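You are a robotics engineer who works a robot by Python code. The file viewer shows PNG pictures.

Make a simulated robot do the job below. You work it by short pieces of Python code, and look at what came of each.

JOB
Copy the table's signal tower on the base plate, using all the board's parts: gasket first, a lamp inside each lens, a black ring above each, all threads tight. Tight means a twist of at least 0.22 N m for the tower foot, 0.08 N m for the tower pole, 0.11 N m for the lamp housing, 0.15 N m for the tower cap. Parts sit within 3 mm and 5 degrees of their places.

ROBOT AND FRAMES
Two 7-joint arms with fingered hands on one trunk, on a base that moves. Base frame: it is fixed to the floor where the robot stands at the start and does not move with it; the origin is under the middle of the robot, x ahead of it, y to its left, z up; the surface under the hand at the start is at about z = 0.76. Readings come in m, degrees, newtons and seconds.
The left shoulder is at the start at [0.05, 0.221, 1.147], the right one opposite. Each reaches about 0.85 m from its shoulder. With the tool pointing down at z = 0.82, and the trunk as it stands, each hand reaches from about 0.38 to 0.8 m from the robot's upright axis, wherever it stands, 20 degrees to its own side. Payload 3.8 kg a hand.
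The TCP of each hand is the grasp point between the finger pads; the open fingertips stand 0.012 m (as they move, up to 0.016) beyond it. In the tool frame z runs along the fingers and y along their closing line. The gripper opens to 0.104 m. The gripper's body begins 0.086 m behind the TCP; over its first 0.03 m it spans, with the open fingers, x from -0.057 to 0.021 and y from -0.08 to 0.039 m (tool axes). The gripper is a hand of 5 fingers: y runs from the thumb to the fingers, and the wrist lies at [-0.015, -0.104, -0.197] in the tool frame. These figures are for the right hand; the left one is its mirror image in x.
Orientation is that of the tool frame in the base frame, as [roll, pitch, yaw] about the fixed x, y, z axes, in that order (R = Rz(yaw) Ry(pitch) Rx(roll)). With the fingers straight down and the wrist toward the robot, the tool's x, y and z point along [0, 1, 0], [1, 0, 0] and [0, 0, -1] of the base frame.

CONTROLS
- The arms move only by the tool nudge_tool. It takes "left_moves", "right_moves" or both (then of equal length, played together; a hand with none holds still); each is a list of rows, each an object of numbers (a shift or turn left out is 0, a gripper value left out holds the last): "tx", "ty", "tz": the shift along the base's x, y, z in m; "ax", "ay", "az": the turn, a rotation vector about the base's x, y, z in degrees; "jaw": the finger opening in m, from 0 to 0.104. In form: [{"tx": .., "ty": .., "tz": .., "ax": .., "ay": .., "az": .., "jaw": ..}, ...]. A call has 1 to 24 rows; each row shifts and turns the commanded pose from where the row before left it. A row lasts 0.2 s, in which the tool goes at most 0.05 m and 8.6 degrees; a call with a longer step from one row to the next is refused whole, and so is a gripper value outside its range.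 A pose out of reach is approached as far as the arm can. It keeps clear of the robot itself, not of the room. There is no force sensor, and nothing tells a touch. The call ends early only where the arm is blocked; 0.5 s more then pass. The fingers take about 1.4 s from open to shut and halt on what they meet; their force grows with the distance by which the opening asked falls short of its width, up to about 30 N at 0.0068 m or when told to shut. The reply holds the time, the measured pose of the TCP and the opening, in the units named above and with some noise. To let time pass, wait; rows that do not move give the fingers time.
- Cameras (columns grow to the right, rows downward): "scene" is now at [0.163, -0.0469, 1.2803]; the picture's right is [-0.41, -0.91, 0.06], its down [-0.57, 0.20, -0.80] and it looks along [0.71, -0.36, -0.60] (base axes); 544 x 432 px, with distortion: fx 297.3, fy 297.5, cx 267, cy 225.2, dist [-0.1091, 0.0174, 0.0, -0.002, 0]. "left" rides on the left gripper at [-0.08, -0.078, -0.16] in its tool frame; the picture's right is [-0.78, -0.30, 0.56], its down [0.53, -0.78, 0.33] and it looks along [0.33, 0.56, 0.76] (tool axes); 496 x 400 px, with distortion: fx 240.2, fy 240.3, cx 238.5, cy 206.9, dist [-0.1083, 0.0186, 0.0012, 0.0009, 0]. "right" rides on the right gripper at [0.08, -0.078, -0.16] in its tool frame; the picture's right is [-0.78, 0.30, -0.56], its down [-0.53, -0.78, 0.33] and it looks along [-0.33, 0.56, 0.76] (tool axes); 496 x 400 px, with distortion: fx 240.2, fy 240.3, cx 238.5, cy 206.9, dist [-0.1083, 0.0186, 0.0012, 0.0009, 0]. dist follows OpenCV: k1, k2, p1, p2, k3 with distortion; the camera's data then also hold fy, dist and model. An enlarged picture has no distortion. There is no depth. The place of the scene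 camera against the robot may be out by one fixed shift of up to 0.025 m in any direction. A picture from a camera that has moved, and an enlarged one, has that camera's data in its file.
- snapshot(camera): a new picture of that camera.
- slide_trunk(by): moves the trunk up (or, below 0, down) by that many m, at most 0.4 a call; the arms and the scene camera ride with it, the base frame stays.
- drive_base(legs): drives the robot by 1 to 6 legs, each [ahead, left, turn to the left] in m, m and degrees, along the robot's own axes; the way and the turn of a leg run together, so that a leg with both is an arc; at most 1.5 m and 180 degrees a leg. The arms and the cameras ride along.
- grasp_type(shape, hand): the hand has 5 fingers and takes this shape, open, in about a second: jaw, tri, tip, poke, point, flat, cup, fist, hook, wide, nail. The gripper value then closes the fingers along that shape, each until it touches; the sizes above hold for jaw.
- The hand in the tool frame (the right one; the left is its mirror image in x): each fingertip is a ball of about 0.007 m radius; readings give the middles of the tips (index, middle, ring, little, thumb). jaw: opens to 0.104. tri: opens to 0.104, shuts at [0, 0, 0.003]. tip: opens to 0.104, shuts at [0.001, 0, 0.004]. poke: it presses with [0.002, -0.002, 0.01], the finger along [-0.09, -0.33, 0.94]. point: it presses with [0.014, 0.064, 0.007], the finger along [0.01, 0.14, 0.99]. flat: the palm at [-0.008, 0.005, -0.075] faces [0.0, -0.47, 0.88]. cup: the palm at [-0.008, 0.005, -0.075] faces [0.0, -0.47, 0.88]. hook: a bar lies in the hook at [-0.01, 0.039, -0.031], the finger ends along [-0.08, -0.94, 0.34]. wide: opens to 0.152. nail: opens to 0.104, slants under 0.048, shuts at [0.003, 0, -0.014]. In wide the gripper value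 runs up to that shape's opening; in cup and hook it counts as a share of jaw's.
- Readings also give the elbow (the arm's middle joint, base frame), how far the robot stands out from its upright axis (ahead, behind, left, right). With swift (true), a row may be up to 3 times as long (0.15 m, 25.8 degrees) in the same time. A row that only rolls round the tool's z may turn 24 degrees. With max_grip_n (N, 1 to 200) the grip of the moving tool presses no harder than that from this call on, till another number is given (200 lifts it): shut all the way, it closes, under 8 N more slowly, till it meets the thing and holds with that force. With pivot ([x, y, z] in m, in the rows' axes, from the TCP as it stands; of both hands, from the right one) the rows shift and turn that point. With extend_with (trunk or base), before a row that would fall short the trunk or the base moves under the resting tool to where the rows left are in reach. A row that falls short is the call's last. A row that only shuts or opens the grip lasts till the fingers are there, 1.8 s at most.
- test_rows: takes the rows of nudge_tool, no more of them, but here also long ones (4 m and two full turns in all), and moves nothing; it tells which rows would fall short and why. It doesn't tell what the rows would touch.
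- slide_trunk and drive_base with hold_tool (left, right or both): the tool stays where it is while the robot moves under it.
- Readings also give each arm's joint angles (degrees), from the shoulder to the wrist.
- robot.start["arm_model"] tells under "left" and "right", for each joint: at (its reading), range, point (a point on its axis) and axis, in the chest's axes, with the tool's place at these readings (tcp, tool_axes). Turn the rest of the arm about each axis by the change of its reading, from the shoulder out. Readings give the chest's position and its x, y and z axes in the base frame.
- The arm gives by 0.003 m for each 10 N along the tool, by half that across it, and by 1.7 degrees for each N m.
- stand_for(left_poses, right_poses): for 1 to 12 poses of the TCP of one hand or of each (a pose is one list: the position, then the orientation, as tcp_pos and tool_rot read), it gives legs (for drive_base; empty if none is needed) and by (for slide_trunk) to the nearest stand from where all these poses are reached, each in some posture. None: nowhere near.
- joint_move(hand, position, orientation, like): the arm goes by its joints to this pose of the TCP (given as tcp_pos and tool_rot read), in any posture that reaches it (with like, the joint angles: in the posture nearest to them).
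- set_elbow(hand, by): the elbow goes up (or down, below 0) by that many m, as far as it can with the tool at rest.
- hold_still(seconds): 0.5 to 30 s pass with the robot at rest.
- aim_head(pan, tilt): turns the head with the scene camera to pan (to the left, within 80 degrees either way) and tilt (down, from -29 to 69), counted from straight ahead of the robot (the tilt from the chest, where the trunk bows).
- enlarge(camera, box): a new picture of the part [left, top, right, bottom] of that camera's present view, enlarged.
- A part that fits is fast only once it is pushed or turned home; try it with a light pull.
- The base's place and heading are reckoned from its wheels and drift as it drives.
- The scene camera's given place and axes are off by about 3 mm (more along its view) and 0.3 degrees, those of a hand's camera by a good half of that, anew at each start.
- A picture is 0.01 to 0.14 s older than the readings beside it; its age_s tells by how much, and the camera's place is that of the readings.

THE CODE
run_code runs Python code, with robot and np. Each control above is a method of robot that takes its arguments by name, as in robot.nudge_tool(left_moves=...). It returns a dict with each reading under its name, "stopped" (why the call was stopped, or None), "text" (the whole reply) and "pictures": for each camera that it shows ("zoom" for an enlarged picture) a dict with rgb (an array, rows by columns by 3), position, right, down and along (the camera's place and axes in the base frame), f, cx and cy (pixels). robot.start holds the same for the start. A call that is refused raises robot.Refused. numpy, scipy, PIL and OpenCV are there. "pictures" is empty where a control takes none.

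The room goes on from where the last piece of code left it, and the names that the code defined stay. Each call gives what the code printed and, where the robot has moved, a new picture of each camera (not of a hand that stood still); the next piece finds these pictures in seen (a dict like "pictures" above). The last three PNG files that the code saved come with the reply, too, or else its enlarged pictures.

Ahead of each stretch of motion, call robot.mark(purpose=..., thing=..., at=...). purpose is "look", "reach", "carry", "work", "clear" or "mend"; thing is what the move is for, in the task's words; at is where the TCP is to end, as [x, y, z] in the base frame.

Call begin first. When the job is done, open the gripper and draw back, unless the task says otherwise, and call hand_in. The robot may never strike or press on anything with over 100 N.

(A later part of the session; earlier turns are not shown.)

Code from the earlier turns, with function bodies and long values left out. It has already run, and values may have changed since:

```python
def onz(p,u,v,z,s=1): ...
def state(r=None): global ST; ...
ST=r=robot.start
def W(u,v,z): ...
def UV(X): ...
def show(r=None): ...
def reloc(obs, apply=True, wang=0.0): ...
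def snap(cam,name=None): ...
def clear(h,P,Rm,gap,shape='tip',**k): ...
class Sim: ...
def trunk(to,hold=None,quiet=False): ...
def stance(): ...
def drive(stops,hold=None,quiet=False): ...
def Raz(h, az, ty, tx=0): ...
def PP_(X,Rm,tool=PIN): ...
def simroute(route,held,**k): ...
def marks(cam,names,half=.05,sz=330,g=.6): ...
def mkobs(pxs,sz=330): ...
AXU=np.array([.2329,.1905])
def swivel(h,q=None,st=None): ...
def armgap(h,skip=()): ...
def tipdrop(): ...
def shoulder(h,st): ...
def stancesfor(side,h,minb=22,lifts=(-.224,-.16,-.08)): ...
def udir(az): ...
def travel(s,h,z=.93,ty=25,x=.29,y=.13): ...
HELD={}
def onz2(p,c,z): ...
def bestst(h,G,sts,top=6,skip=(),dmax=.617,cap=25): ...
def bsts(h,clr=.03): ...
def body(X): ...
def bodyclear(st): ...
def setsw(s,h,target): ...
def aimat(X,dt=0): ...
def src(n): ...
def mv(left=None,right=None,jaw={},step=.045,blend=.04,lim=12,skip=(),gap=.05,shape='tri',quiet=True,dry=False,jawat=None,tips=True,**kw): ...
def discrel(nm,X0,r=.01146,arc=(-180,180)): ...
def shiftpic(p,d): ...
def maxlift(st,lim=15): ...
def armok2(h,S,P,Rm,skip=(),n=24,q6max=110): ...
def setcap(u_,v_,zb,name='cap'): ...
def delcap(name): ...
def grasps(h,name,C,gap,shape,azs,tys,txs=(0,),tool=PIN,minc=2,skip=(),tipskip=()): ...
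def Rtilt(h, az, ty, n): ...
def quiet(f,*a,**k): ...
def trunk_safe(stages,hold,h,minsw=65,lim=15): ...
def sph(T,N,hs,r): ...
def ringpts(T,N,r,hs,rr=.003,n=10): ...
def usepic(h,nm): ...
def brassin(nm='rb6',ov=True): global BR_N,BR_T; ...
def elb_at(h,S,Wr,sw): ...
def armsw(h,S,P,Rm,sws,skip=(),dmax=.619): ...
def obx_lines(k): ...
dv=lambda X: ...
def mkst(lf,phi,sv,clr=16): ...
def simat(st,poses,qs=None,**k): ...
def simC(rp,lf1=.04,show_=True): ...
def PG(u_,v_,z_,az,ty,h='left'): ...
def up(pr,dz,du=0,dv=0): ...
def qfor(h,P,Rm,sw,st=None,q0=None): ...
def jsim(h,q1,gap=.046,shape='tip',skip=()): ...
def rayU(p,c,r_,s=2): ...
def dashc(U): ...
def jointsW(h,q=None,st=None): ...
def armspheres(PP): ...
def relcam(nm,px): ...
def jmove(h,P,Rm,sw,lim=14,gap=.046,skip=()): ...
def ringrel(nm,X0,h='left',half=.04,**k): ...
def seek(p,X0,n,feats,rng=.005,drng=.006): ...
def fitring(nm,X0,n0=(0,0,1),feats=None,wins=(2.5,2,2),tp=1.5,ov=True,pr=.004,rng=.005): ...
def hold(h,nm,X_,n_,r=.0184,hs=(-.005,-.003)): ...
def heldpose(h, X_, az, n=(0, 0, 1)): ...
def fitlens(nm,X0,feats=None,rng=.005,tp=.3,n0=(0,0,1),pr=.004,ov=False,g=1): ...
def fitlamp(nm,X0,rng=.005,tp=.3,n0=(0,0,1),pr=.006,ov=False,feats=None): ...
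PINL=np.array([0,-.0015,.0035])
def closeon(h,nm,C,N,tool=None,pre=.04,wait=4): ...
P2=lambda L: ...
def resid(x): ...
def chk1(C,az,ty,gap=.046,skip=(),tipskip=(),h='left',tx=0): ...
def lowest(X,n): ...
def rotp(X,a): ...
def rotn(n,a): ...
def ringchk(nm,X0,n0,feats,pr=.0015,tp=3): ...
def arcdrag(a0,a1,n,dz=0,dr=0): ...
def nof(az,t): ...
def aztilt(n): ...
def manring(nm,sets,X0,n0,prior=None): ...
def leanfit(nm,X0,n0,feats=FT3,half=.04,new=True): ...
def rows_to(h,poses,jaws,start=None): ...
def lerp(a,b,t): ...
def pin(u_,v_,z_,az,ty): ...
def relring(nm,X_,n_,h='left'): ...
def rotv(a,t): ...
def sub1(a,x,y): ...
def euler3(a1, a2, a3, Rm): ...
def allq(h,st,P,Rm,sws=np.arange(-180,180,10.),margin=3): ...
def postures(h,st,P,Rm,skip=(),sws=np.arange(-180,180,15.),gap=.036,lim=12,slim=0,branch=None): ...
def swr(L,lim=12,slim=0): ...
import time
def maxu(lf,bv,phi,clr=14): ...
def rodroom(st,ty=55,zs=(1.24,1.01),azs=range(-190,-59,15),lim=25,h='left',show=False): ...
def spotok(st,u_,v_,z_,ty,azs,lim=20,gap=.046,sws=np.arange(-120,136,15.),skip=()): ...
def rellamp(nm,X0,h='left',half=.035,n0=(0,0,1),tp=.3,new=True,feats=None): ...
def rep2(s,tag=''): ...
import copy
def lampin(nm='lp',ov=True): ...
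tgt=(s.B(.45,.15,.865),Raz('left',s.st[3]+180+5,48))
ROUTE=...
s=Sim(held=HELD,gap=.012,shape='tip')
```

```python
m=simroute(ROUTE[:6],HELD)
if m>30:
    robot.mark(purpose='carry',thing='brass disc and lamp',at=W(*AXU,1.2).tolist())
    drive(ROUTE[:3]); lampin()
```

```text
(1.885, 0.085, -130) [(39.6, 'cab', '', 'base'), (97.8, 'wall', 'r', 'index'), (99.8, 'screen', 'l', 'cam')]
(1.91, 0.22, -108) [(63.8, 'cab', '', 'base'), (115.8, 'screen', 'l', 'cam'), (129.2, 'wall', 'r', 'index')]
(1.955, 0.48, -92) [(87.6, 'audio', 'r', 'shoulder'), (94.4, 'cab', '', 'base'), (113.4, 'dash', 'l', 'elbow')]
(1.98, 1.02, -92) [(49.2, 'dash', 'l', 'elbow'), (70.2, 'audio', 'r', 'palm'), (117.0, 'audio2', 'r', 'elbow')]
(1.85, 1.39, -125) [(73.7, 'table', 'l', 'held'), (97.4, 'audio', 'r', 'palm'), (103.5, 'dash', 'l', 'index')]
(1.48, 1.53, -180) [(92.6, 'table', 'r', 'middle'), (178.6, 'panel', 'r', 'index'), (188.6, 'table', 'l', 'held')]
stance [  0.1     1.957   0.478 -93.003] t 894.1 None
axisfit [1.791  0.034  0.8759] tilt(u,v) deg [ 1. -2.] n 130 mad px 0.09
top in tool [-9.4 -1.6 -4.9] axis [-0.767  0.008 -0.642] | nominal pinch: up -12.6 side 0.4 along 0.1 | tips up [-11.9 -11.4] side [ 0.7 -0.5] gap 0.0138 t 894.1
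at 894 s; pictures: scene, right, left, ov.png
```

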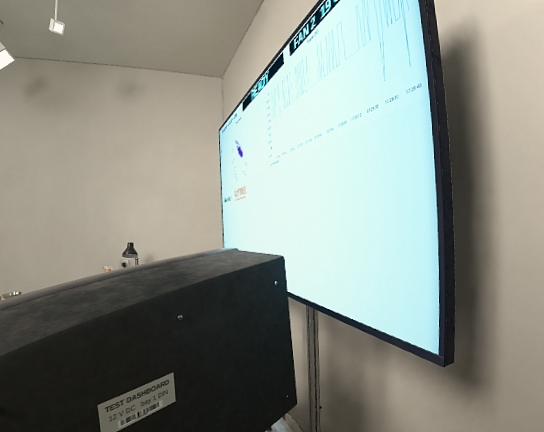

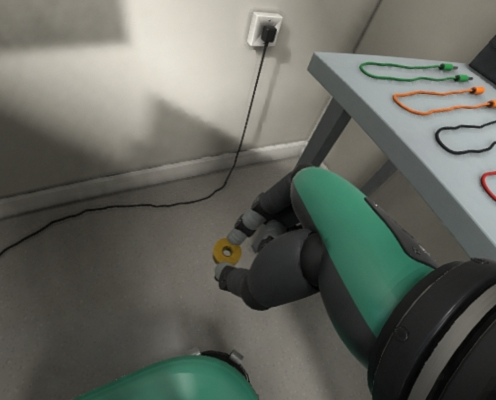

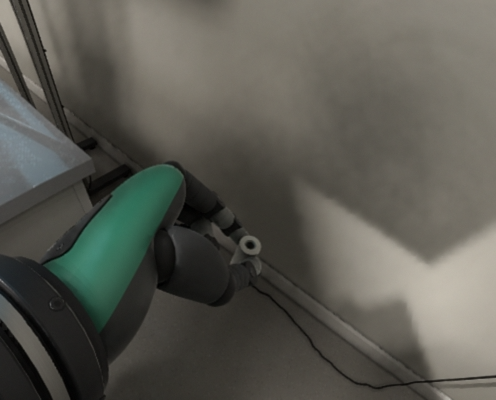

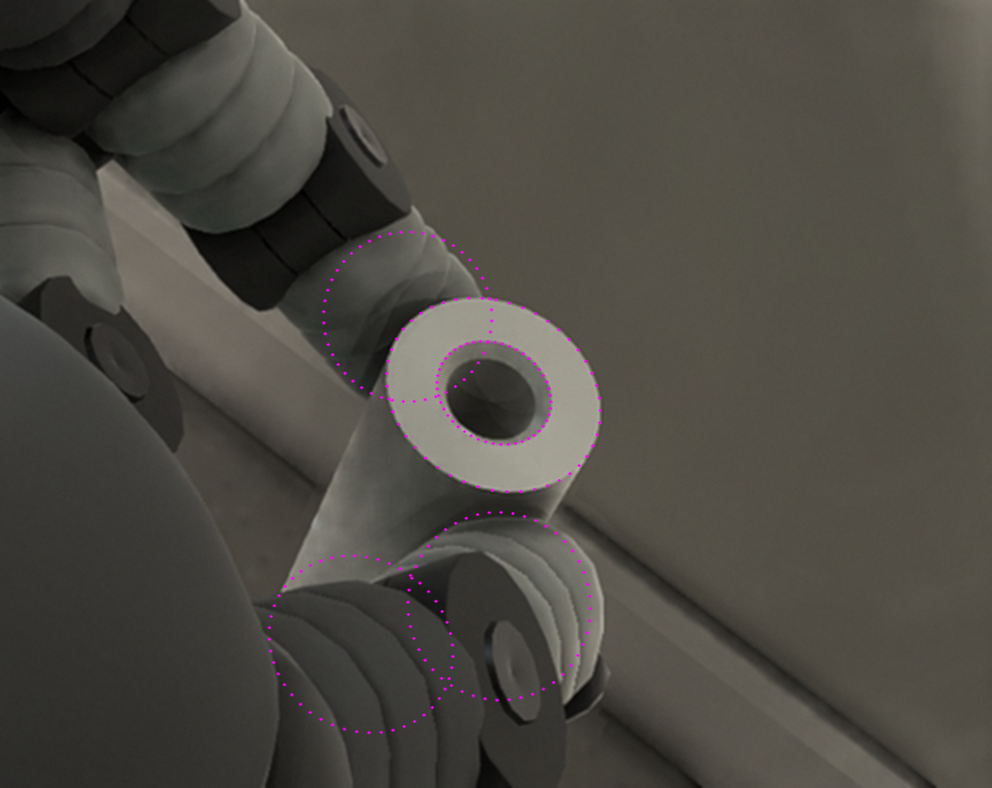

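```python
p=snap('right'); print(UV(p['position']))
for z in (.70,.74,.76,.78): print(z,[UV(onz(p,*px,z)).round(3).tolist() for px in [(315,53),(400,135),(494,222)]])
show(); print(armgap('right'))
```

```text
[2.1134 0.2564 0.8771]
0.7 [[2.464, -0.116, 0.7], [2.468, 0.115, 0.7], [2.498, 0.277, 0.7]]
0.74 [[2.385, -0.032, 0.74], [2.388, 0.147, 0.74], [2.411, 0.272, 0.74]]
0.76 [[2.345, 0.01, 0.76], [2.348, 0.163, 0.76], [2.368, 0.27, 0.76]]
0.78 [[2.306, 0.052, 0.78], [2.308, 0.179, 0.78], [2.325, 0.268, 0.78]]
left uvz [1.7868 0.0372 0.866 ] rot [180.0, 47.8, -159.4] gap 0.0138 q [-13.1, 22.0, -22.5, 119.7, -26.4, -51.7, 110.2] elbow [1.635  0.5237 0.9802]
right uvz [2.1638 0.1994 0.6979] rot [179.8, -25.0, 106.5] gap 0.0145 q [-41.7, -11.2, 6.8, 112.0, -8.1, -23.0, 43.8] elbow [2.1321 0.6283 1.0276]
t 894.1 base uv [1.9567 0.4784] hd 59.6 chest [1.8739, -1.301, 1.2548] pitch 2.6 trunk [-0.326, 0.131] out [0.472, 0.376, 0.389, 0.36] stopped None
[(86.5, 'audio', 'shoulder'), (541.5, 'dash', 'elbow')]
at 894 s; pictures: none, as the robot has not moved
```

```python
R2=[(1.975,1.02,-92),(1.85,1.39,-125),(1.48,1.53,-180),(.03,1.51,-180)]
m=simroute(R2,HELD)
if m>30:
    drive(R2); lampin(); brassin()
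```

```text
(1.975, 1.02, -92) [(49.8, 'dash', 'l', 'elbow'), (74.4, 'audio', 'r', 'palm'), (122.4, 'audio2', 'r', 'elbow')]
(1.85, 1.39, -125) [(74.7, 'table', 'l', 'held'), (101.1, 'dash', 'l', 'index'), (101.3, 'audio', 'r', 'palm')]
(1.48, 1.53, -180) [(92.0, 'table', 'r', 'middle'), (178.1, 'panel', 'r', 'index'), (189.1, 'table', 'l', 'held')]
(0.03, 1.51, -180) [(136.9, 'vise', 'l', 'index'), (230.2, 'bench', 'l', 'index'), (259.7, 'table', 'r', 'palm')]
stance [   0.1      0.015    1.45  -177.603] t 912.1 None
axisfit [-0.4451  1.5754  0.876 ] tilt(u,v) deg [-2.  -1.6] n 131 mad px 0.14
top in tool [-9.3 -1.9 -4.5] axis [-0.769  0.004 -0.639] | nominal pinch: up -12.3 side 0.2 along 0.4 | tips up [-11.6 -12.1] side [ 0.5 -0.7] gap 0.012 t 912.1
disc centre in tool [ 1.8 -0.5  4.6] axis [ 0.396 -0.005 -0.918] tips over mid-plane [0.2 1. ]
at 912 s; pictures: scene, right, left, ov.png
```

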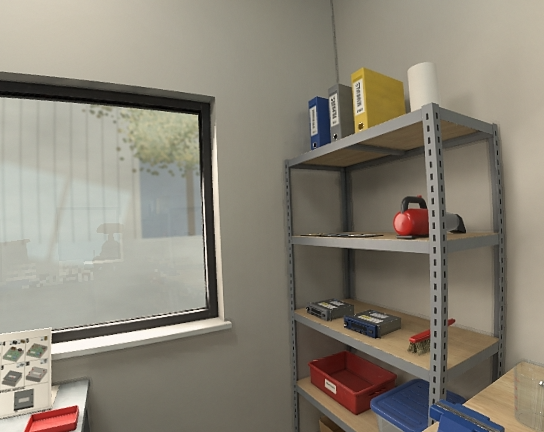

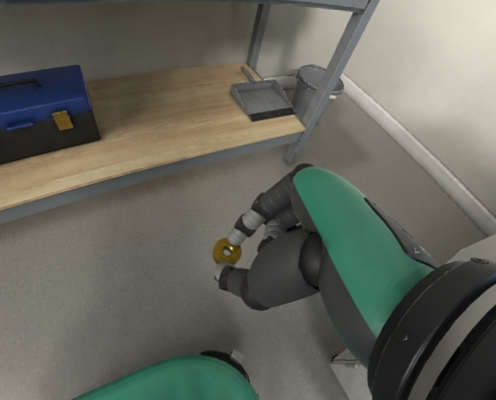

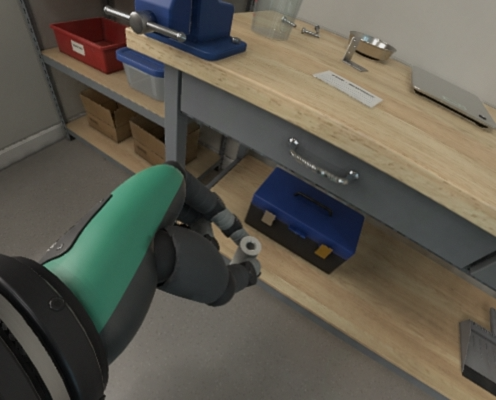

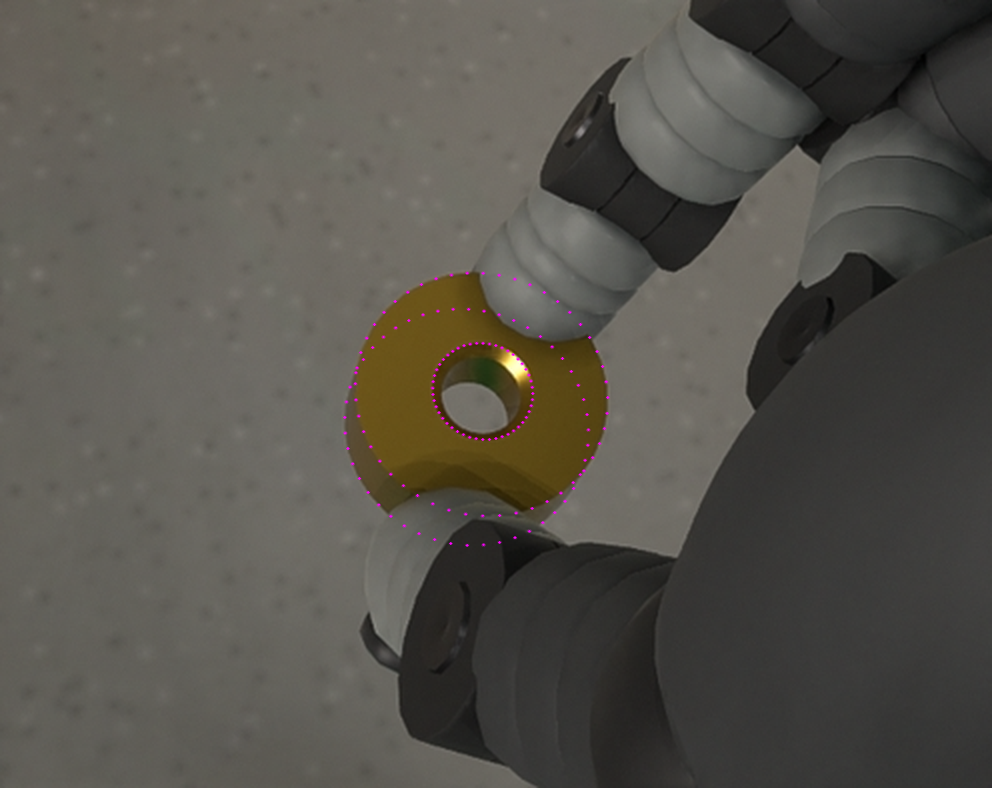

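```python
trunk(.2,quiet=True); state(robot.aim_head(pan=-78,tilt=40))
snap('scene','s2'); marks('scene',['tcorner2','rodtip','estop','model','tcorner','boss'],half=.1)
```

```text
at 917 s; pictures: scene, right, left, s2.png, a.png
```

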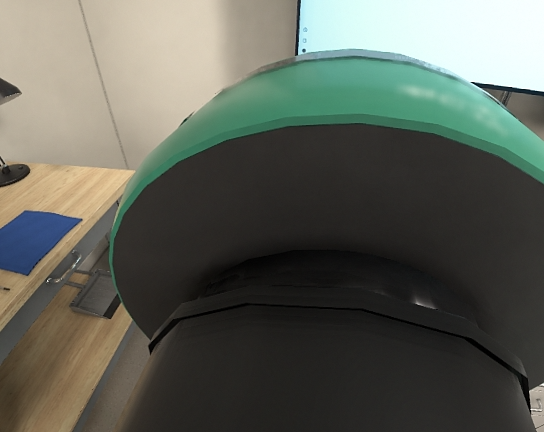

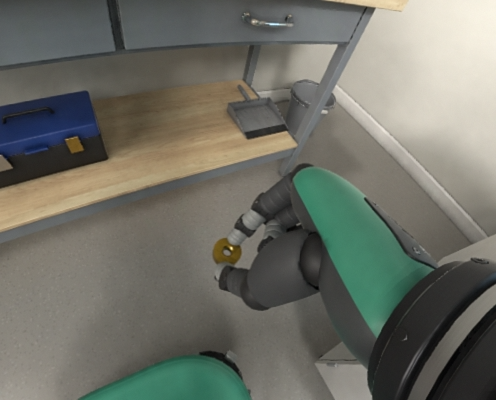

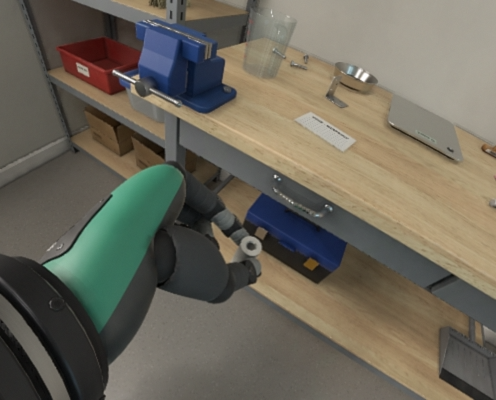

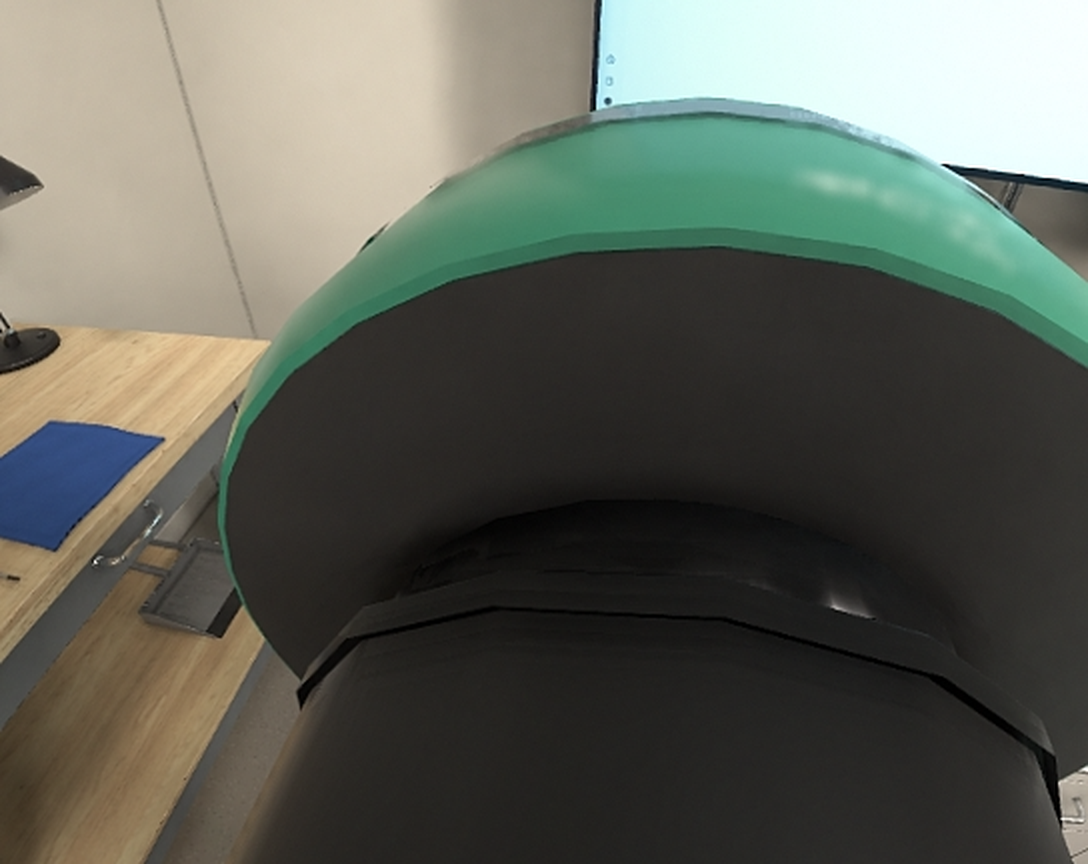

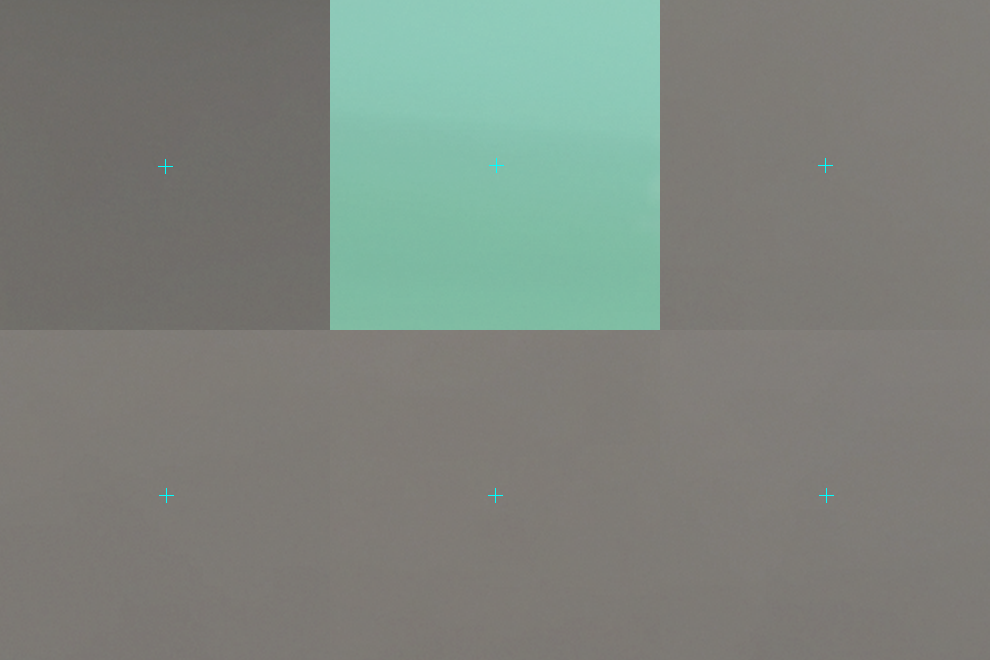

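```python
p=snap('right'); print(UV(onz(p,316,364,0)),UV(onz(p,316,364,0.03)))
R3=[(-.23,1.36,-132)]
m=simroute(R3,HELD)
if m>30:
    state(robot.aim_head(pan=-35,tilt=32)); drive(R3); snap('scene','s2'); marks('scene',['tcorner2','rodtip','estop','model','tcorner','boss'],half=.1)
```

```text
[0.0607 0.8761 0.    ] [0.0528 0.8884 0.03  ]
(-0.23, 1.36, -132) [(50.3, 'bench', 'l', 'held'), (123.3, 'vise', 'l', 'elbow'), (161.2, 'benchtop', 'l', 'index')]
stance [   0.2     -0.232    1.366 -133.003] t 920.6 None
at 921 s; pictures: scene, right, left, s2.png, a.png
```

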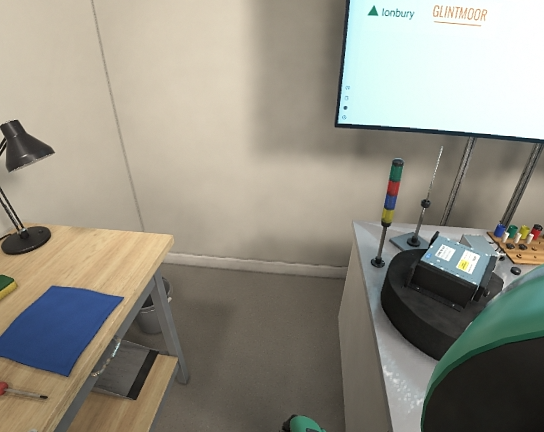

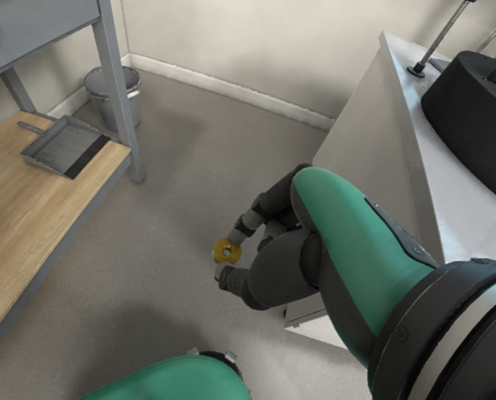

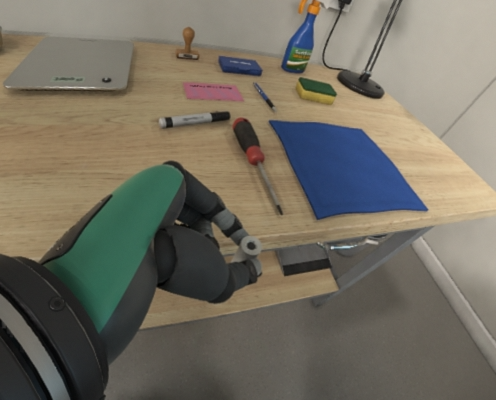

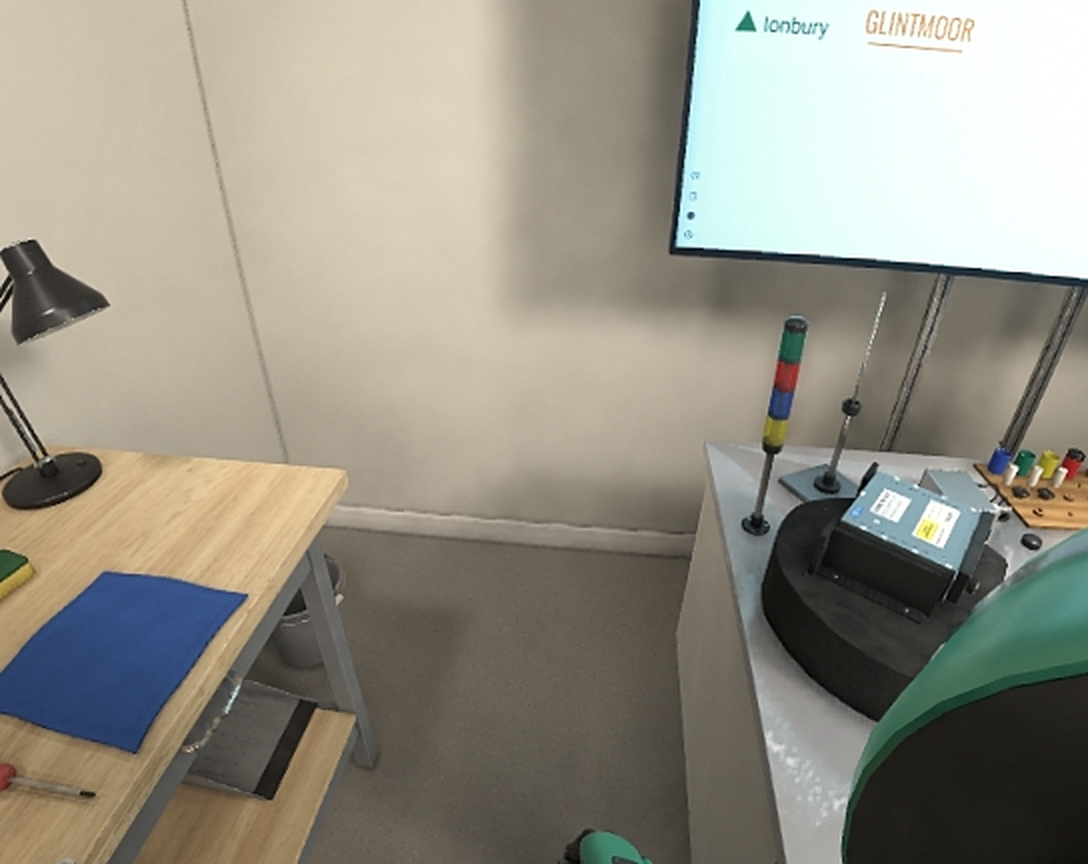

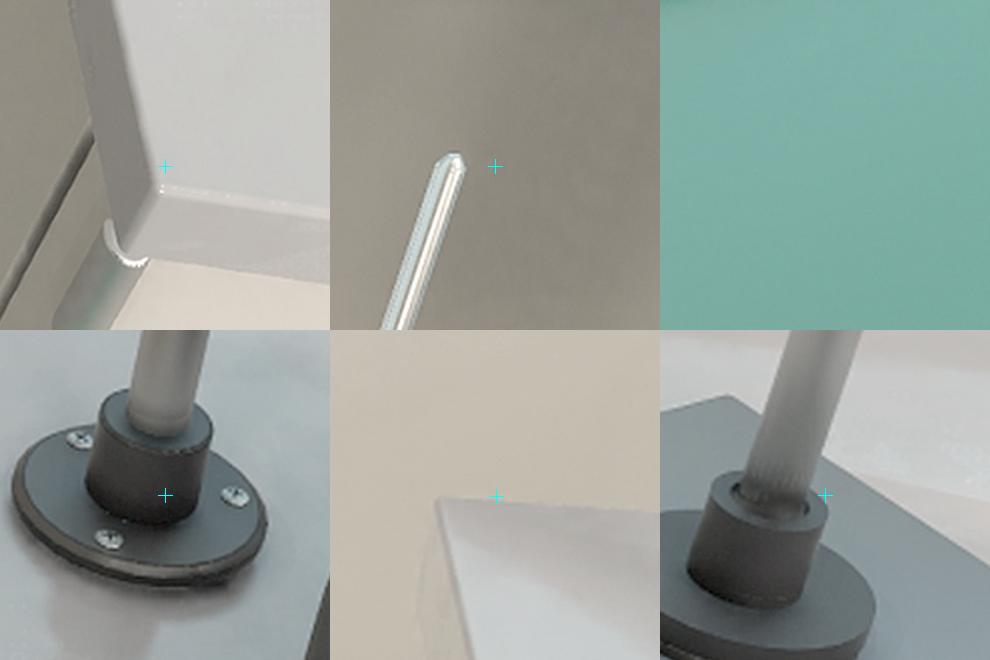

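```python
reloc(mkobs([(158,189),(455,153),(141,500),(437,498),(768,500)])); print(np.round(stance(),3))
def rodroom(st,ty=55,zs=(1.24,1.01),azs=range(-190,-59,15),lim=25,h='left',branch=None,tool=PINL,sws=np.arange(-60,121,15.)):
    for z in zs:
        row={}
        for az in azs:
            P,Rm=PP_(W(*AXU,z),Raz(h,az,ty),tool)
            if clear(h,P,Rm,.036,'tip',skip=('rod','housing','pole'),top=1)[0][0]<lim: continue
            w=swr(postures(h,st,P,Rm,branch=branch,sws=sws),lim)
            if w not in '-x': row[az]=w
        print('   ',h,ty,z,row)
print(ST['right_joint angles'])
for st in [(.2,-.343,.246,24.8),(.2,-.31,.20,15),(.2,-.32,.24,8),(.2,-.33,.22,0)]:
    print(st,UV(shoulder('left',st)).round(3),UV(shoulder('right',st)).round(3),bodyclear(st))
    rodroom(st,23,zs=(1.205,1.1,.985),azs=range(-220,-139,10),h='right',branch=-1)
    rodroom(st,50,zs=(1.235,1.12,1.01),branch=-1)
```

```text
base uv [-0.2325  1.3659] -> [-0.2359  1.3594] dang 0.67 res mm [0.9 2.8 2.8 1.1 2.4]
[   0.2     -0.236    1.359 -132.338]
[-41.7, 11.8, -6.8, 110.4, -30.1, -31.2, 87.0]
(0.2, -0.343, 0.246, 24.8) [-0.241  0.05   1.355] [-0.426  0.451  1.355] (64.4, 'screen', 'shl')
    right 23 1.205 {-220: '60..120', -210: '60..120', -200: '60..120', -190: '75..105'}
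    right 23 1.1 {-220: '45..120', -210: '45..120', -200: '60..105', -190: '75..90'}
    right 23 0.985 {}
    left 50 1.235 {-190: '0..15', -175: '0..15', -160: '0..15', -145: '-30..15', -130: '-30..0', -115: '-30..0', -100: '-15..0', -85: '0..0'}
    left 50 1.12 {-190: '15..15', -175: '15..15', -160: '15..15', -145: '0..15', -130: '0..15', -115: '-30..15', -100: '-30..0', -85: '-15..0', -70: '0..0'}
    left 50 1.01 {-190: '15..15', -175: '15..30', -160: '15..30', -145: '15..30', -130: '0..30', -115: '0..15', -100: '-60..15', -85: '-60..0', -70: '-60..0'}
(0.2, -0.31, 0.2, 15) [-0.243 -0.011  1.355] [-0.357  0.416  1.355] (25.3, 'screen', 'shl')
    right 23 1.205 {-220: '15..120', -210: '15..120', -200: '15..120', -190: '15..120', -180: '30..120', -170: '30..120', -160: '45..120', -150: '60..120', -140: '75..105'}
    right 23 1.1 {-220: '45..120', -210: '45..120', -200: '15..120', -190: '15..120', -180: '15..120', -170: '15..120', -160: '30..120', -150: '45..120', -140: '75..90'}
    right 23 0.985 {-180: '15..30', -170: '15..45,120..120', -160: '30..60,90..120', -150: '45..90'}
    left 50 1.235 {-190: '15..15', -175: '15..15', -145: '0..0', -130: '-15..0', -115: '-30..-15', -100: '-15..-15', -85: '-15..-15'}
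    left 50 1.12 {-190: '15..15', -130: '0..0', -115: '0..0', -100: '-30..-15', -85: '-30..-15', -70: '-15..-15'}
    left 50 1.01 {-190: '15..15', -175: '15..15', -160: '15..15', -145: '15..15', -130: '15..15', -115: '0..0', -100: '-30..-30', -85: '-45..-15', -70: '-60..-15'}
(0.2, -0.32, 0.24, 8) [-0.279  0.022  1.355] [-0.341  0.46   1.355] (74.0, 'screen', 'shl')
    right 23 1.205 {-220: '15..120', -210: '15..120', -200: '15..120', -190: '15..120', -180: '30..120', -170: '30..120', -160: '45..120', -150: '75..120', -140: '90..105'}
    right 23 1.1 {-220: '45..120', -210: '45..120', -200: '0..0,45..120', -190: '15..15,45..120', -180: '15..120', -170: '15..120', -160: '30..120', -150: '45..120'}
    right 23 0.985 {-180: '15..15', -170: '15..30,120..120', -160: '30..45,105..120', -150: '60..90'}
    left 50 1.235 {-190: '15..15', -175: '15..15', -160: '0..15', -145: '-15..0', -130: '-15..0', -115: '-30..0', -100: '-30..-15', -85: '-15..-15', -70: '0..0'}
    left 50 1.12 {-190: '15..15', -175: '15..15', -160: '15..15', -145: '15..15', -130: '0..15', -115: '-30..0', -100: '-30..0', -85: '-45..-15', -70: '-30..0'}
    left 50 1.01 {-190: '15..15', -175: '15..30', -160: '15..30', -145: '15..30', -130: '0..15', -115: '0..15', -100: '-30..0', -85: '-60..0'}
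(0.2, -0.33, 0.22, 0) [-0.32  -0.001  1.355] [-0.32   0.441  1.355] (98.7, 'screen', 'shl')
    right 23 1.205 {-220: '0..120', -210: '0..120', -200: '0..120', -190: '0..120', -180: '15..120', -170: '15..120', -160: '15..15,75..120', -150: '90..120', -140: '105..120'}
    right 23 1.1 {-220: '45..120', -210: '45..120', -200: '60..120', -190: '0..0,60..120', -180: '0..15,60..120', -170: '0..120', -160: '15..120', -150: '15..120', -140: '75..120'}
    right 23 0.985 {-180: '15..15', -170: '15..15,120..120', -160: '0..30,105..120', -150: '15..45,105..120', -140: '30..120'}
    left 50 1.235 {-190: '0..15', -175: '0..15', -160: '0..0', -145: '-15..0', -130: '-15..0', -115: '-15..-15', -100: '-30..-15', -85: '-30..-15', -70: '-60..-45'}
    left 50 1.12 {-190: '15..15', -175: '15..15', -160: '15..15', -145: '15..15', -130: '0..0', -115: '-15..0', -100: '-30..-15', -85: '-45..-15'}
    left 50 1.01 {-175: '15..15', -160: '15..30', -145: '15..30', -130: '15..15', -115: '-30..0', -100: '-30..-15', -85: '-60..-30'}
at 921 s; pictures: none, as the robot has not moved
```

```python
def clrmap(h,st,P,Rm,sws,skip=(),gap=.036):
    ch=clear(h,P,Rm,gap,'tip',skip=('rod','housing','pole')+tuple(skip),top=1)[0][0]; out=np.full(len(sws),-99.)
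    for sw,q,c,sc_ in postures(h,st,P,Rm,branch=-1,sws=sws,skip=skip):
        i=int(np.argmin(abs(sws-sw))); out[i]=max(out[i],min(ch,c[0],sc_+30))
    return out
SW=np.arange(-30,91,15.)
t0=time.time(); res=[]
for phi in (-25,-15,-5,5,15):
    for bv in (0,.06,.12,.18,.24):
        bu=maxu(.2,bv,phi,30)
        if bu is None: continue
        st=(.2,bu,bv,phi)
        for az in (-180,-165,-150,-135):
            M=np.min([clrmap('right',st,*PP_(W(*AXU,z),Raz('right',az,23)),SW) for z in (1.21,1.1,.982)],0); res.append((np.sort(M)[-3],st,az,M.round(0)))
for r_ in sorted(res,key=lambda x:-x[0])[:14]: print(*r_)
print(time.time()-t0)
res=[]
for lf in (.1,.2):
  for phi in (10,25,40):
    for bv in (.22,.28,.34,.40):
      for bu in (-.38,-.33):
        st=(lf,bu,bv,phi)
        if bodyclear(st)[0]<20: continue
        for az in (-160,-145,-130,-115):
            M=np.min([clrmap('left',st,*PP_(W(*AXU,z),Raz('left',az,50)),SW) for z in (1.24,1.12,1.01)],0); res.append((np.sort(M)[-3],st,az,M.round(0),UV(shoulder('left',st)).round(2)))
for r_ in sorted(res,key=lambda x:-x[0])[:14]: print(*r_)
print(time.time()-t0)
```

```text
0.12204909324645996
69.0 (0.1, -0.38, 0.4, 40) -145 [-99. -99.  75. 101.  69.  14. -12.   3.  22.] [-0.22  0.25  1.25]
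68.1 (0.2, -0.38, 0.4, 40) -130 [-99.  68.  68.  68.  59.  19.   2.   0.  -5.] [-0.23  0.24  1.35]
65.6 (0.2, -0.38, 0.4, 25) -130 [ 62.  66.  68.  68.  36.  -1. -15. -13. -20.] [-0.28  0.2   1.35]
64.4 (0.1, -0.38, 0.34, 10) -130 [ 68.  64.  68.  54.   2. -50. -66. -54. -48.] [-0.32  0.13  1.25]
56.4 (0.1, -0.38, 0.4, 40) -130 [-99. -99.  68.  68.  56.   7. -20. -12.   3.] [-0.22  0.25  1.25]
53.2 (0.1, -0.38, 0.4, 25) -160 [ 18.   6.  53. 106.  69.   7. -37. -23.  -3.] [-0.27  0.21  1.25]
52.1 (0.1, -0.38, 0.4, 25) -145 [-99.  45.  80. 105.  52.  -5. -34. -15.   0.] [-0.27  0.21  1.25]
51.4 (0.1, -0.33, 0.4, 25) -145 [-99. -99.  51.  97.  53.  -5. -49. -22.  -6.] [-0.22  0.21  1.25]
50.9 (0.2, -0.33, 0.4, 40) -130 [-99. -99.  51.  68.  63.  18.  -0. -99. -10.] [-0.18  0.24  1.35]
49.1 (0.2, -0.38, 0.4, 25) -145 [ 18.  23.  61. 104.  49.  10.  -1.   0.  -8.] [-0.28  0.2   1.35]
46.3 (0.1, -0.38, 0.28, 10) -130 [ 54.  46.  68.  34. -13. -50. -92. -83. -76.] [-0.32  0.07  1.25]
45.0 (0.1, -0.38, 0.34, 40) -145 [-99. -99.  51.  88.  45. -14. -65. -37. -24.] [-0.22  0.19  1.25]
44.7 (0.2, -0.38, 0.4, 40) -145 [24. 26. 45. 72. 72. 32. 18. 19.  9.] [-0.23  0.24  1.35]
44.4 (0.2, -0.38, 0.34, 10) -130 [ 44.  45.  68.  42.  -8. -40. -37. -44. -45.] [-0.33  0.12  1.35]
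30.02073621749878
at 921 s; pictures: none, as the robot has not moved
```

```python
t0=time.time(); res=[]
for phi in (-25,-15,-5,5,15):
    for bv in (0,.06,.12,.18,.24):
      for bu in (-.38,-.34,-.30):
        st=(.2,bu,bv,phi)
        if bodyclear(st)[0]<30: continue
        for az in (-180,-165,-150,-135):
            M=np.min([clrmap('right',st,*PP_(W(*AXU,z),Raz('right',az,23)),SW) for z in (1.21,1.1,.982)],0); res.append((np.sort(M)[-3],st,az,M.round(0),bodyclear(st)))
for r_ in sorted(res,key=lambda x:-x[0])[:24]: print(*r_)
print(time.time()-t0); show(); print(swivel('right'))
```

```text
88.3 (0.2, -0.38, 0, 5) -135 [-99. -99.  82.  88. -99. -99. -99.  88.  88.] (104.7, 'screen', 'head')
88.3 (0.2, -0.38, 0, 15) -150 [-99. -99. -99.  88.  88.  88.  88.  88.  88.] (77.7, 'screen', 'shl')
88.3 (0.2, -0.38, 0, 15) -135 [-99. -99. -99.  88.  88.  88.  88.  88.  88.] (77.7, 'screen', 'shl')
88.3 (0.2, -0.38, 0.06, 15) -150 [-99. -99. -99.  88.  88.  88.  88.  88.  88.] (77.3, 'screen', 'shl')
88.3 (0.2, -0.38, 0.12, 15) -150 [-99. -99. -99. -99. -99.  88.  88.  88.  88.] (77.3, 'screen', 'shl')
86.1 (0.2, -0.38, 0, 15) -165 [-99. -99.  70.  86.  88.  87.  79.  74.  71.] (77.7, 'screen', 'shl')
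85.7 (0.2, -0.38, 0.06, 5) -135 [-99. -99. -99.  88. -99. -99. -99.  86.  87.] (115.1, 'screen', 'shl')
84.2 (0.2, -0.34, 0, 15) -150 [-99. -99.  47.  67.  88.  88.  84.  75.  73.] (37.8, 'screen', 'shl')
83.9 (0.2, -0.38, 0, 5) -150 [-99. -99.  61.  82.  88.  88.  84.  75.  73.] (104.7, 'screen', 'head')
82.8 (0.2, -0.34, 0, 15) -135 [-99. -99. -99.  83. -99. -99. -99.  88.  88.] (37.8, 'screen', 'shl')
82.5 (0.2, -0.38, 0.06, 5) -150 [-99. -99.  66.  82.  88.  84.  71.  63.  63.] (115.1, 'screen', 'shl')
77.4 (0.2, -0.38, 0.06, 15) -165 [-99. -99. -99.  86.  86.  77.  70.  65.  63.] (77.3, 'screen', 'shl')
77.0 (0.2, -0.38, 0, 5) -165 [-99. -99.  50.  78.  88.  77.  67.  58.  55.] (104.7, 'screen', 'head')
74.4 (0.2, -0.38, 0.12, 5) -150 [-99. -99. -99.  88.  86.  74.  64.  58.  58.] (115.1, 'screen', 'shl')
71.2 (0.2, -0.34, 0.06, 15) -150 [-99. -99. -99.  69.  88.  84.  71.  63.  62.] (37.3, 'screen', 'shl')
69.3 (0.2, -0.38, 0, -5) -165 [-99.  16.  38.  82.  82.  69.  56.  44.  41.] (102.9, 'wall', 'shl')
67.8 (0.2, -0.38, 0, 15) -180 [-99. -99.  68.  68.  68.  60.  54.  50.  48.] (77.7, 'screen', 'shl')
67.4 (0.2, -0.34, 0, 15) -165 [-99. -99.  36.  62.  88.  78.  67.  59.  55.] (37.8, 'screen', 'shl')
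66.4 (0.2, -0.38, 0.18, 5) -150 [-99. -99. -99. -99.  81.  72.  66.  64.  64.] (117.9, 'screen', 'shl')
65.7 (0.2, -0.38, 0.06, 5) -165 [-99. -99.  51.  73.  77.  66.  54.  45.  44.] (115.1, 'screen', 'shl')
64.1 (0.2, -0.38, 0.12, 15) -165 [-99. -99. -99. -99.  78.  70.  64.  59.  58.] (77.3, 'screen', 'shl')
63.3 (0.2, -0.34, 0, 5) -165 [-99. -99.  20.  63.  81.  69.  55.  43.  40.] (66.9, 'screen', 'head')
62.8 (0.2, -0.34, 0.12, 15) -150 [-99. -99. -99. -99.  86.  74.  63.  56.  57.] (37.3, 'screen', 'shl')
61.9 (0.2, -0.38, 0.18, 15) -165 [-99. -99. -99. -99. -99. -99.  65.  62.  62.] (82.7, 'screen', 'shl')
17.11741042137146
left uvz [-0.6475  1.1234  0.9658] rot [179.9, 47.8, -119.0] gap 0.0093 q [-13.1, 21.7, -22.9, 117.2, -25.6, -51.5, 110.1] elbow [-0.452   1.5892  1.0838]
right uvz [-0.2527  1.0065  0.7976] rot [179.8, -25.0, 146.8] gap 0.0145 q [-41.7, 11.8, -6.8, 110.4, -30.1, -31.2, 87.0] elbow [0.0734 1.2874 1.1235]
t 920.6 base uv [-0.2359  1.3594] hd 99.6 chest [-0.4236, -0.8505, 1.3571] pitch 0.1 trunk [-0.426, 0.031] out [0.471, 0.367, 0.388, 0.339] stopped None
(14.5, 0.236)
at 921 s; pictures: none, as the robot has not moved
```

```python
R4=[(-.34,1.10,-90)]
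m=simroute(R4+[(-.35,.50,-90)],HELD)
if m>30:
    drive(R4); snap('scene','s2'); marks('scene',['tcorner','rodtip','model','boss','blue','cap'],half=.1)
```

```text
(-0.34, 1.1, -90) [(46.3, 'bench', 'l', 'held'), (72.0, 'cab', '', 'base'), (73.6, 'table', 'r', 'little')]
(-0.35, 0.5, -90) [(66.4, 'cab', '', 'base'), (73.9, 'table', 'r', 'little'), (78.3, 'model', 'r', 'palm')]
stance [  0.2    -0.34    1.1   -90.138] t 923.3 None
at 923 s; pictures: scene, right, left, s2.png, a.png
```

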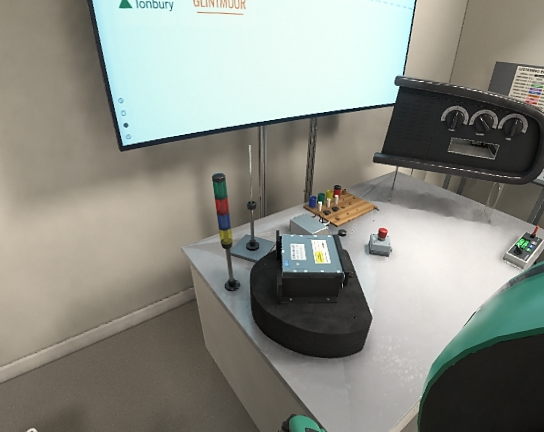

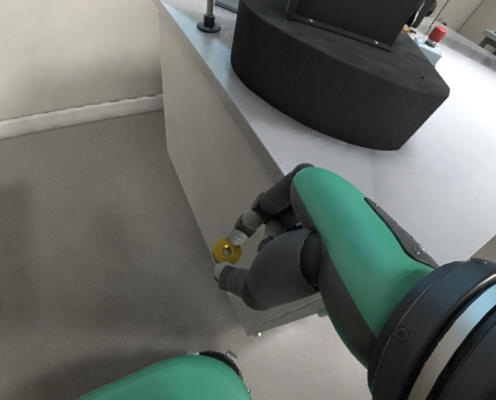

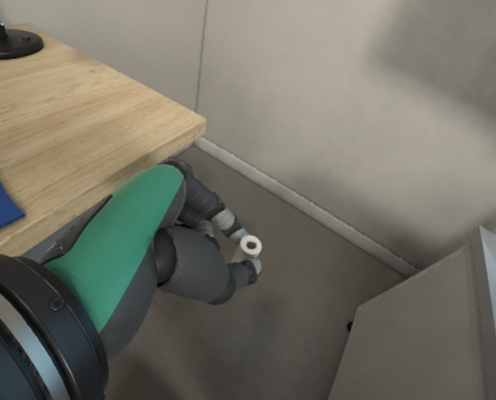

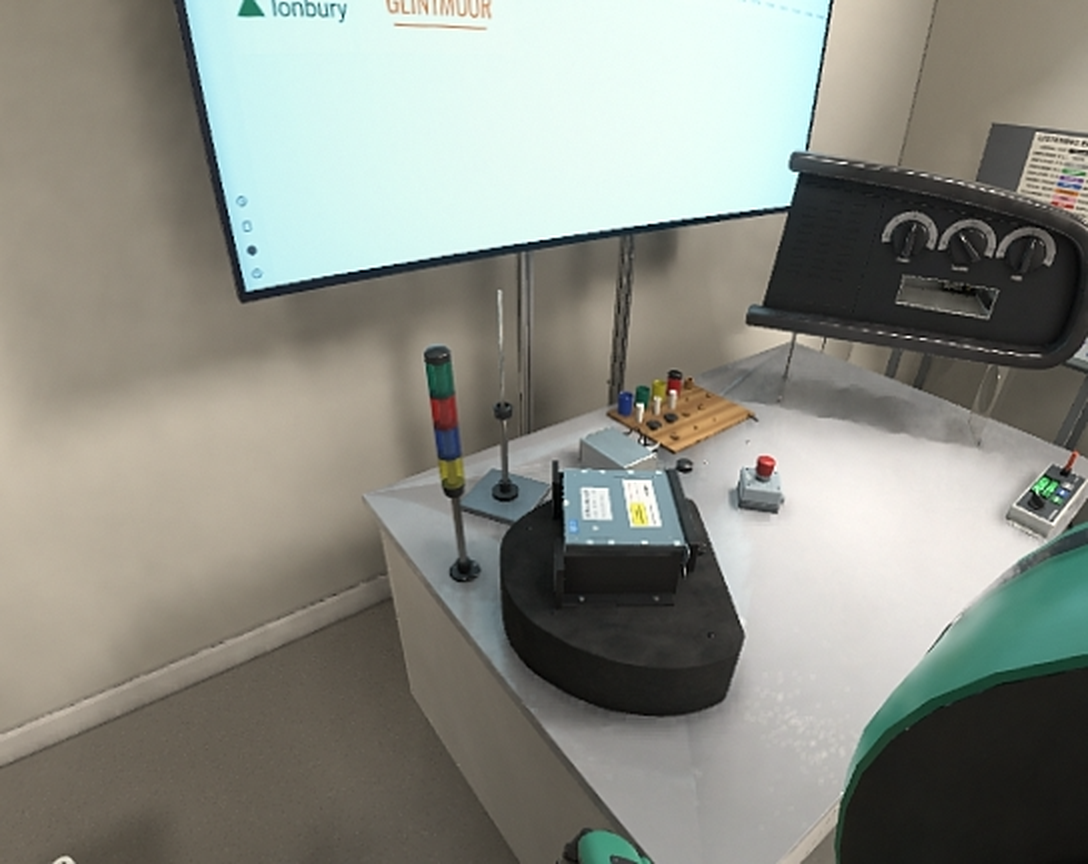

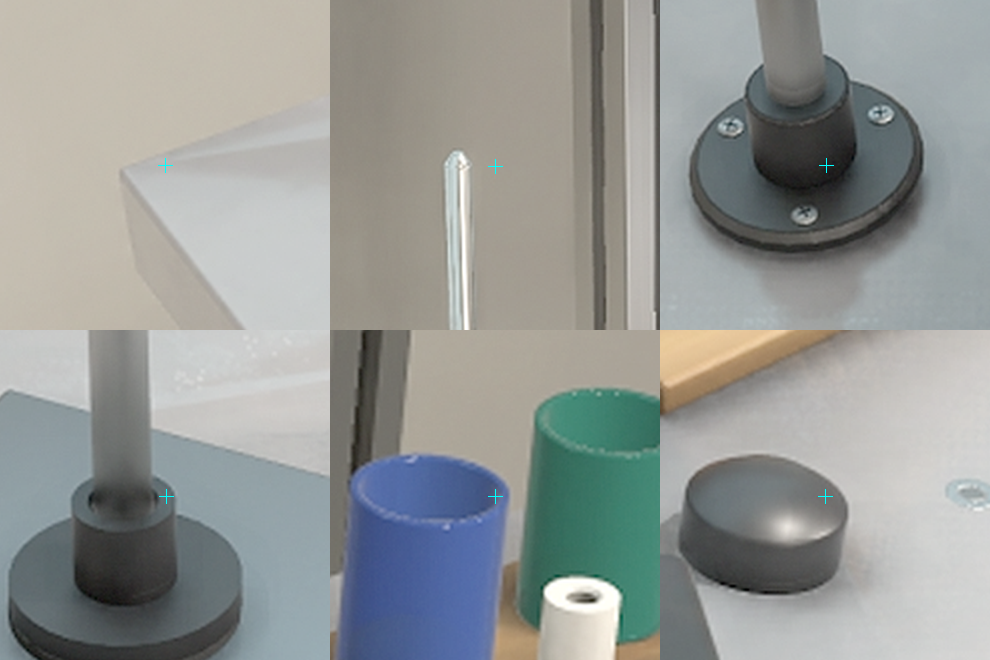

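```python
reloc(mkobs([(121,172),(457,152),(806,160),(123,502),(430,492),(766,484)])); print(np.round(stance(),3))
X1=(.2,-.38,.09,10)
def rep3(s,tag='',n=4,ign=('self',)):
    L=sorted((v[0],k[0],k[1],v[1]) for k,v in s.worst.items() if k[0] not in ign); sf={k[1]:v[0] for k,v in s.worst.items() if k[0]=='self'}; print(tag,'err %.4f'%s.err,L[:n],'self',sf,'sw',swivel('left',s.q['left'],s.st)[0],swivel('right',s.q['right'],s.st)[0]); s.worst={}; s.err=0
s=Sim(held=HELD,gap=.015,shape='tip'); s.drive('a',-.35,.5,-90); rep3(s,'aisle')
ph=s.st[3]
s.arms('f',left=[(s.B(.38,.24,.885),Raz('left',ph+180+5,48))],right=[(s.B(.33,-.16,.95),Raz('right',ph+180-5,23)),(s.B(.34,-.10,1.10),Raz('right',ph+180,23))]); rep3(s,'fold')
for w in [(-.39,.24,-48),X1[1:]]: s.drive('d',*w); rep3(s,str(w))
print(UV(s.pose('left')[0]),UV(s.pose('right')[0]))
s.skip=('rod','housing','pole')
s.arms('r',right=[PP_(W(.15,.19,1.215),Raz('right',-160,23)),PP_(W(*AXU,1.215),Raz('right',-155,23))]); rep3(s,'top'); print(s.q['right'].round(0))
s.arms('r',right=[PP_(W(*AXU,.982),Raz('right',-155,23))]); rep3(s,'down'); print(s.q['right'].round(0))
```

```text
base uv [-0.3397  1.1002] -> [-0.3461  1.0978] dang 0.84 res mm [0.6 2.7 1.9 2.1 1.5 1.6]
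[  0.2    -0.346   1.098 -89.298]
aisle err 0.0000 [(70.3, 'cab', '', 'base'), (75.9, 'table', 'r', 'little'), (78.1, 'model', 'r', 'palm'), (104.3, 'turn', 'r', 'palm')] self {'l': 51.9, 'r': 27.1} sw 20.4 14.5
fold err 0.0092 [(76.0, 'cab', '', 'base'), (80.6, 'benchtop', 'l', 'elbow'), (97.5, 'table', 'r', 'little'), (105.9, 'model', 'r', 'palm')] self {'l': 53.7, 'r': -132.4} sw 39.4 -32.4
(-0.39, 0.24, -48) err 0.0000 [(30.5, 'benchtop', 'l', 'elbow'), (55.4, 'bench', '', 'base'), (77.6, 'cab', '', 'base'), (91.8, 'screen', 'r', 'cam')] self {'l': 93.0, 'r': -132.4} sw 39.4 -32.4
(-0.38, 0.09, 10) err 0.0000 [(34.7, 'bench', '', 'base'), (72.3, 'screen', 'l', 'cam'), (77.3, 'wall', 'l', 'elbow'), (77.7, 'model', 'r', 'index')] self {'l': 93.0, 'r': -132.4} sw 39.4 -32.4
[ 0.0358 -0.0804  0.885 ] [-0.0557  0.2447  1.0975]
top err 0.0001 [(33.0, 'model', 'r', 'middle'), (72.3, 'screen', 'l', 'cam'), (77.3, 'wall', 'l', 'elbow'), (115.2, 'table', 'l', 'held')] self {'l': 93.0, 'r': -60.5} sw 39.4 12.7
[  57.  -17.  -26.   69.  -24. -102.   85.]
down err 0.0000 [(72.3, 'screen', 'l', 'cam'), (77.3, 'wall', 'l', 'elbow'), (102.2, 'turn', 'r', 'little'), (104.4, 'model', 'r', 'fore')] self {'l': 93.0, 'r': 54.1} sw 39.4 11.4
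[ 40. -14. -32.  55. -27. -76. 100.]
at 923 s; pictures: none, as the robot has not moved
```

```python
s=Sim(held=HELD,gap=.015,shape='tip'); tl=(s.B(.44,.18,.885),Raz('left',s.st[3]+180+2,49))
s.arms('f',left=[tl]); rep3(s,'left')
R5=[(-.352,.5,-90),(-.385,.22,-48),X1[1:]]
for w in R5: s.drive('d',*w); rep3(s,str(w))
print(UV(s.pose('left')[0]),UV(s.pose('right')[0]))
s.skip=('rod','housing','pole')
wr=[PP_(W(-.06,.26,.93),Raz('right',-185,23)),PP_(W(.08,.17,1.13),Raz('right',-170,23)),PP_(W(.19,.18,1.215),Raz('right',-158,23))]
s.arms('r',right=wr); rep3(s,'top'); print(s.q['right'].round(0))
```

```text
left err 0.0000 [(70.6, 'bench', 'l', 'palm'), (75.8, 'table', 'r', 'little'), (76.4, 'cab', '', 'base'), (104.1, 'turn', 'r', 'palm')] self {'l': 51.7, 'r': 27.1} sw 19.4 14.5
(-0.352, 0.5, -90) err 0.0000 [(66.7, 'bench', 'l', 'palm'), (70.4, 'cab', '', 'base'), (76.0, 'table', 'r', 'little'), (79.9, 'model', 'r', 'palm')] self {'l': 51.7, 'r': 27.1} sw 19.4 14.5
(-0.385, 0.22, -48) err 0.0000 [(33.3, 'table', 'r', 'tip'), (60.4, 'bench', '', 'base'), (72.0, 'model', 'r', 'palm'), (79.6, 'cab', '', 'base')] self {'l': 51.7, 'r': 27.1} sw 19.4 14.5
(-0.38, 0.09, 10) err 0.0000 [(33.8, 'table', 'r', 'tip'), (46.1, 'bench', '', 'base'), (56.0, 'model', 'r', 'palm'), (73.7, 'screen', 'l', 'cam')] self {'l': 51.7, 'r': 27.1} sw 19.4 14.5
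[ 0.0846 -0.0109  0.885 ] [-0.153   0.3574  0.7961]
top err 0.0002 [(40.5, 'model', 'r', 'middle'), (90.2, 'table', 'l', 'held'), (96.4, 'screen', 'l', 'shoulder'), (100.2, 'turn', 'r', 'index')] self {'l': 51.7, 'r': -15.6} sw 19.4 14.4
[  51.  -14.  -30.   83.  -22. -108.   82.]
at 923 s; pictures: none, as the robot has not moved
```

```python
r=mv(left=[tl],gap=.015,shape='tip',lim=40)
if simroute(R5[:2],HELD)>25:
    drive(R5[:2]); snap('scene','s2'); marks('scene',['tcorner','rodtip','model','boss','blue','cap'],half=.08)
```

```text
rows 2 clear [(70.6, 'bench', 'l', 'palm'), (119.8, 'benchtop', 'l', 'elbow'), (506.9, 'table', 'l', 'tip')] err 0.0000 
   left [-0.521   0.6569  0.8846] q [-17.7, 18.3, -19.2, 104.3, -37.4, -37.2, 121.6] swivel (18.8, 0.225) [(125.2, 'bench', 'elbow'), (133.5, 'benchtop', 'elbow')]
(-0.352, 0.5, -90) [(68.1, 'bench', 'l', 'palm'), (70.4, 'cab', '', 'base'), (76.1, 'table', 'r', 'little')]
(-0.385, 0.22, -48) [(25.4, 'table', 'r', 'tip'), (60.4, 'bench', '', 'base'), (72.0, 'model', 'r', 'palm')]
stance [  0.2    -0.398   0.214 -49.098] t 931.3 None
at 931 s; pictures: scene, right, left, s2.png, a.png
```

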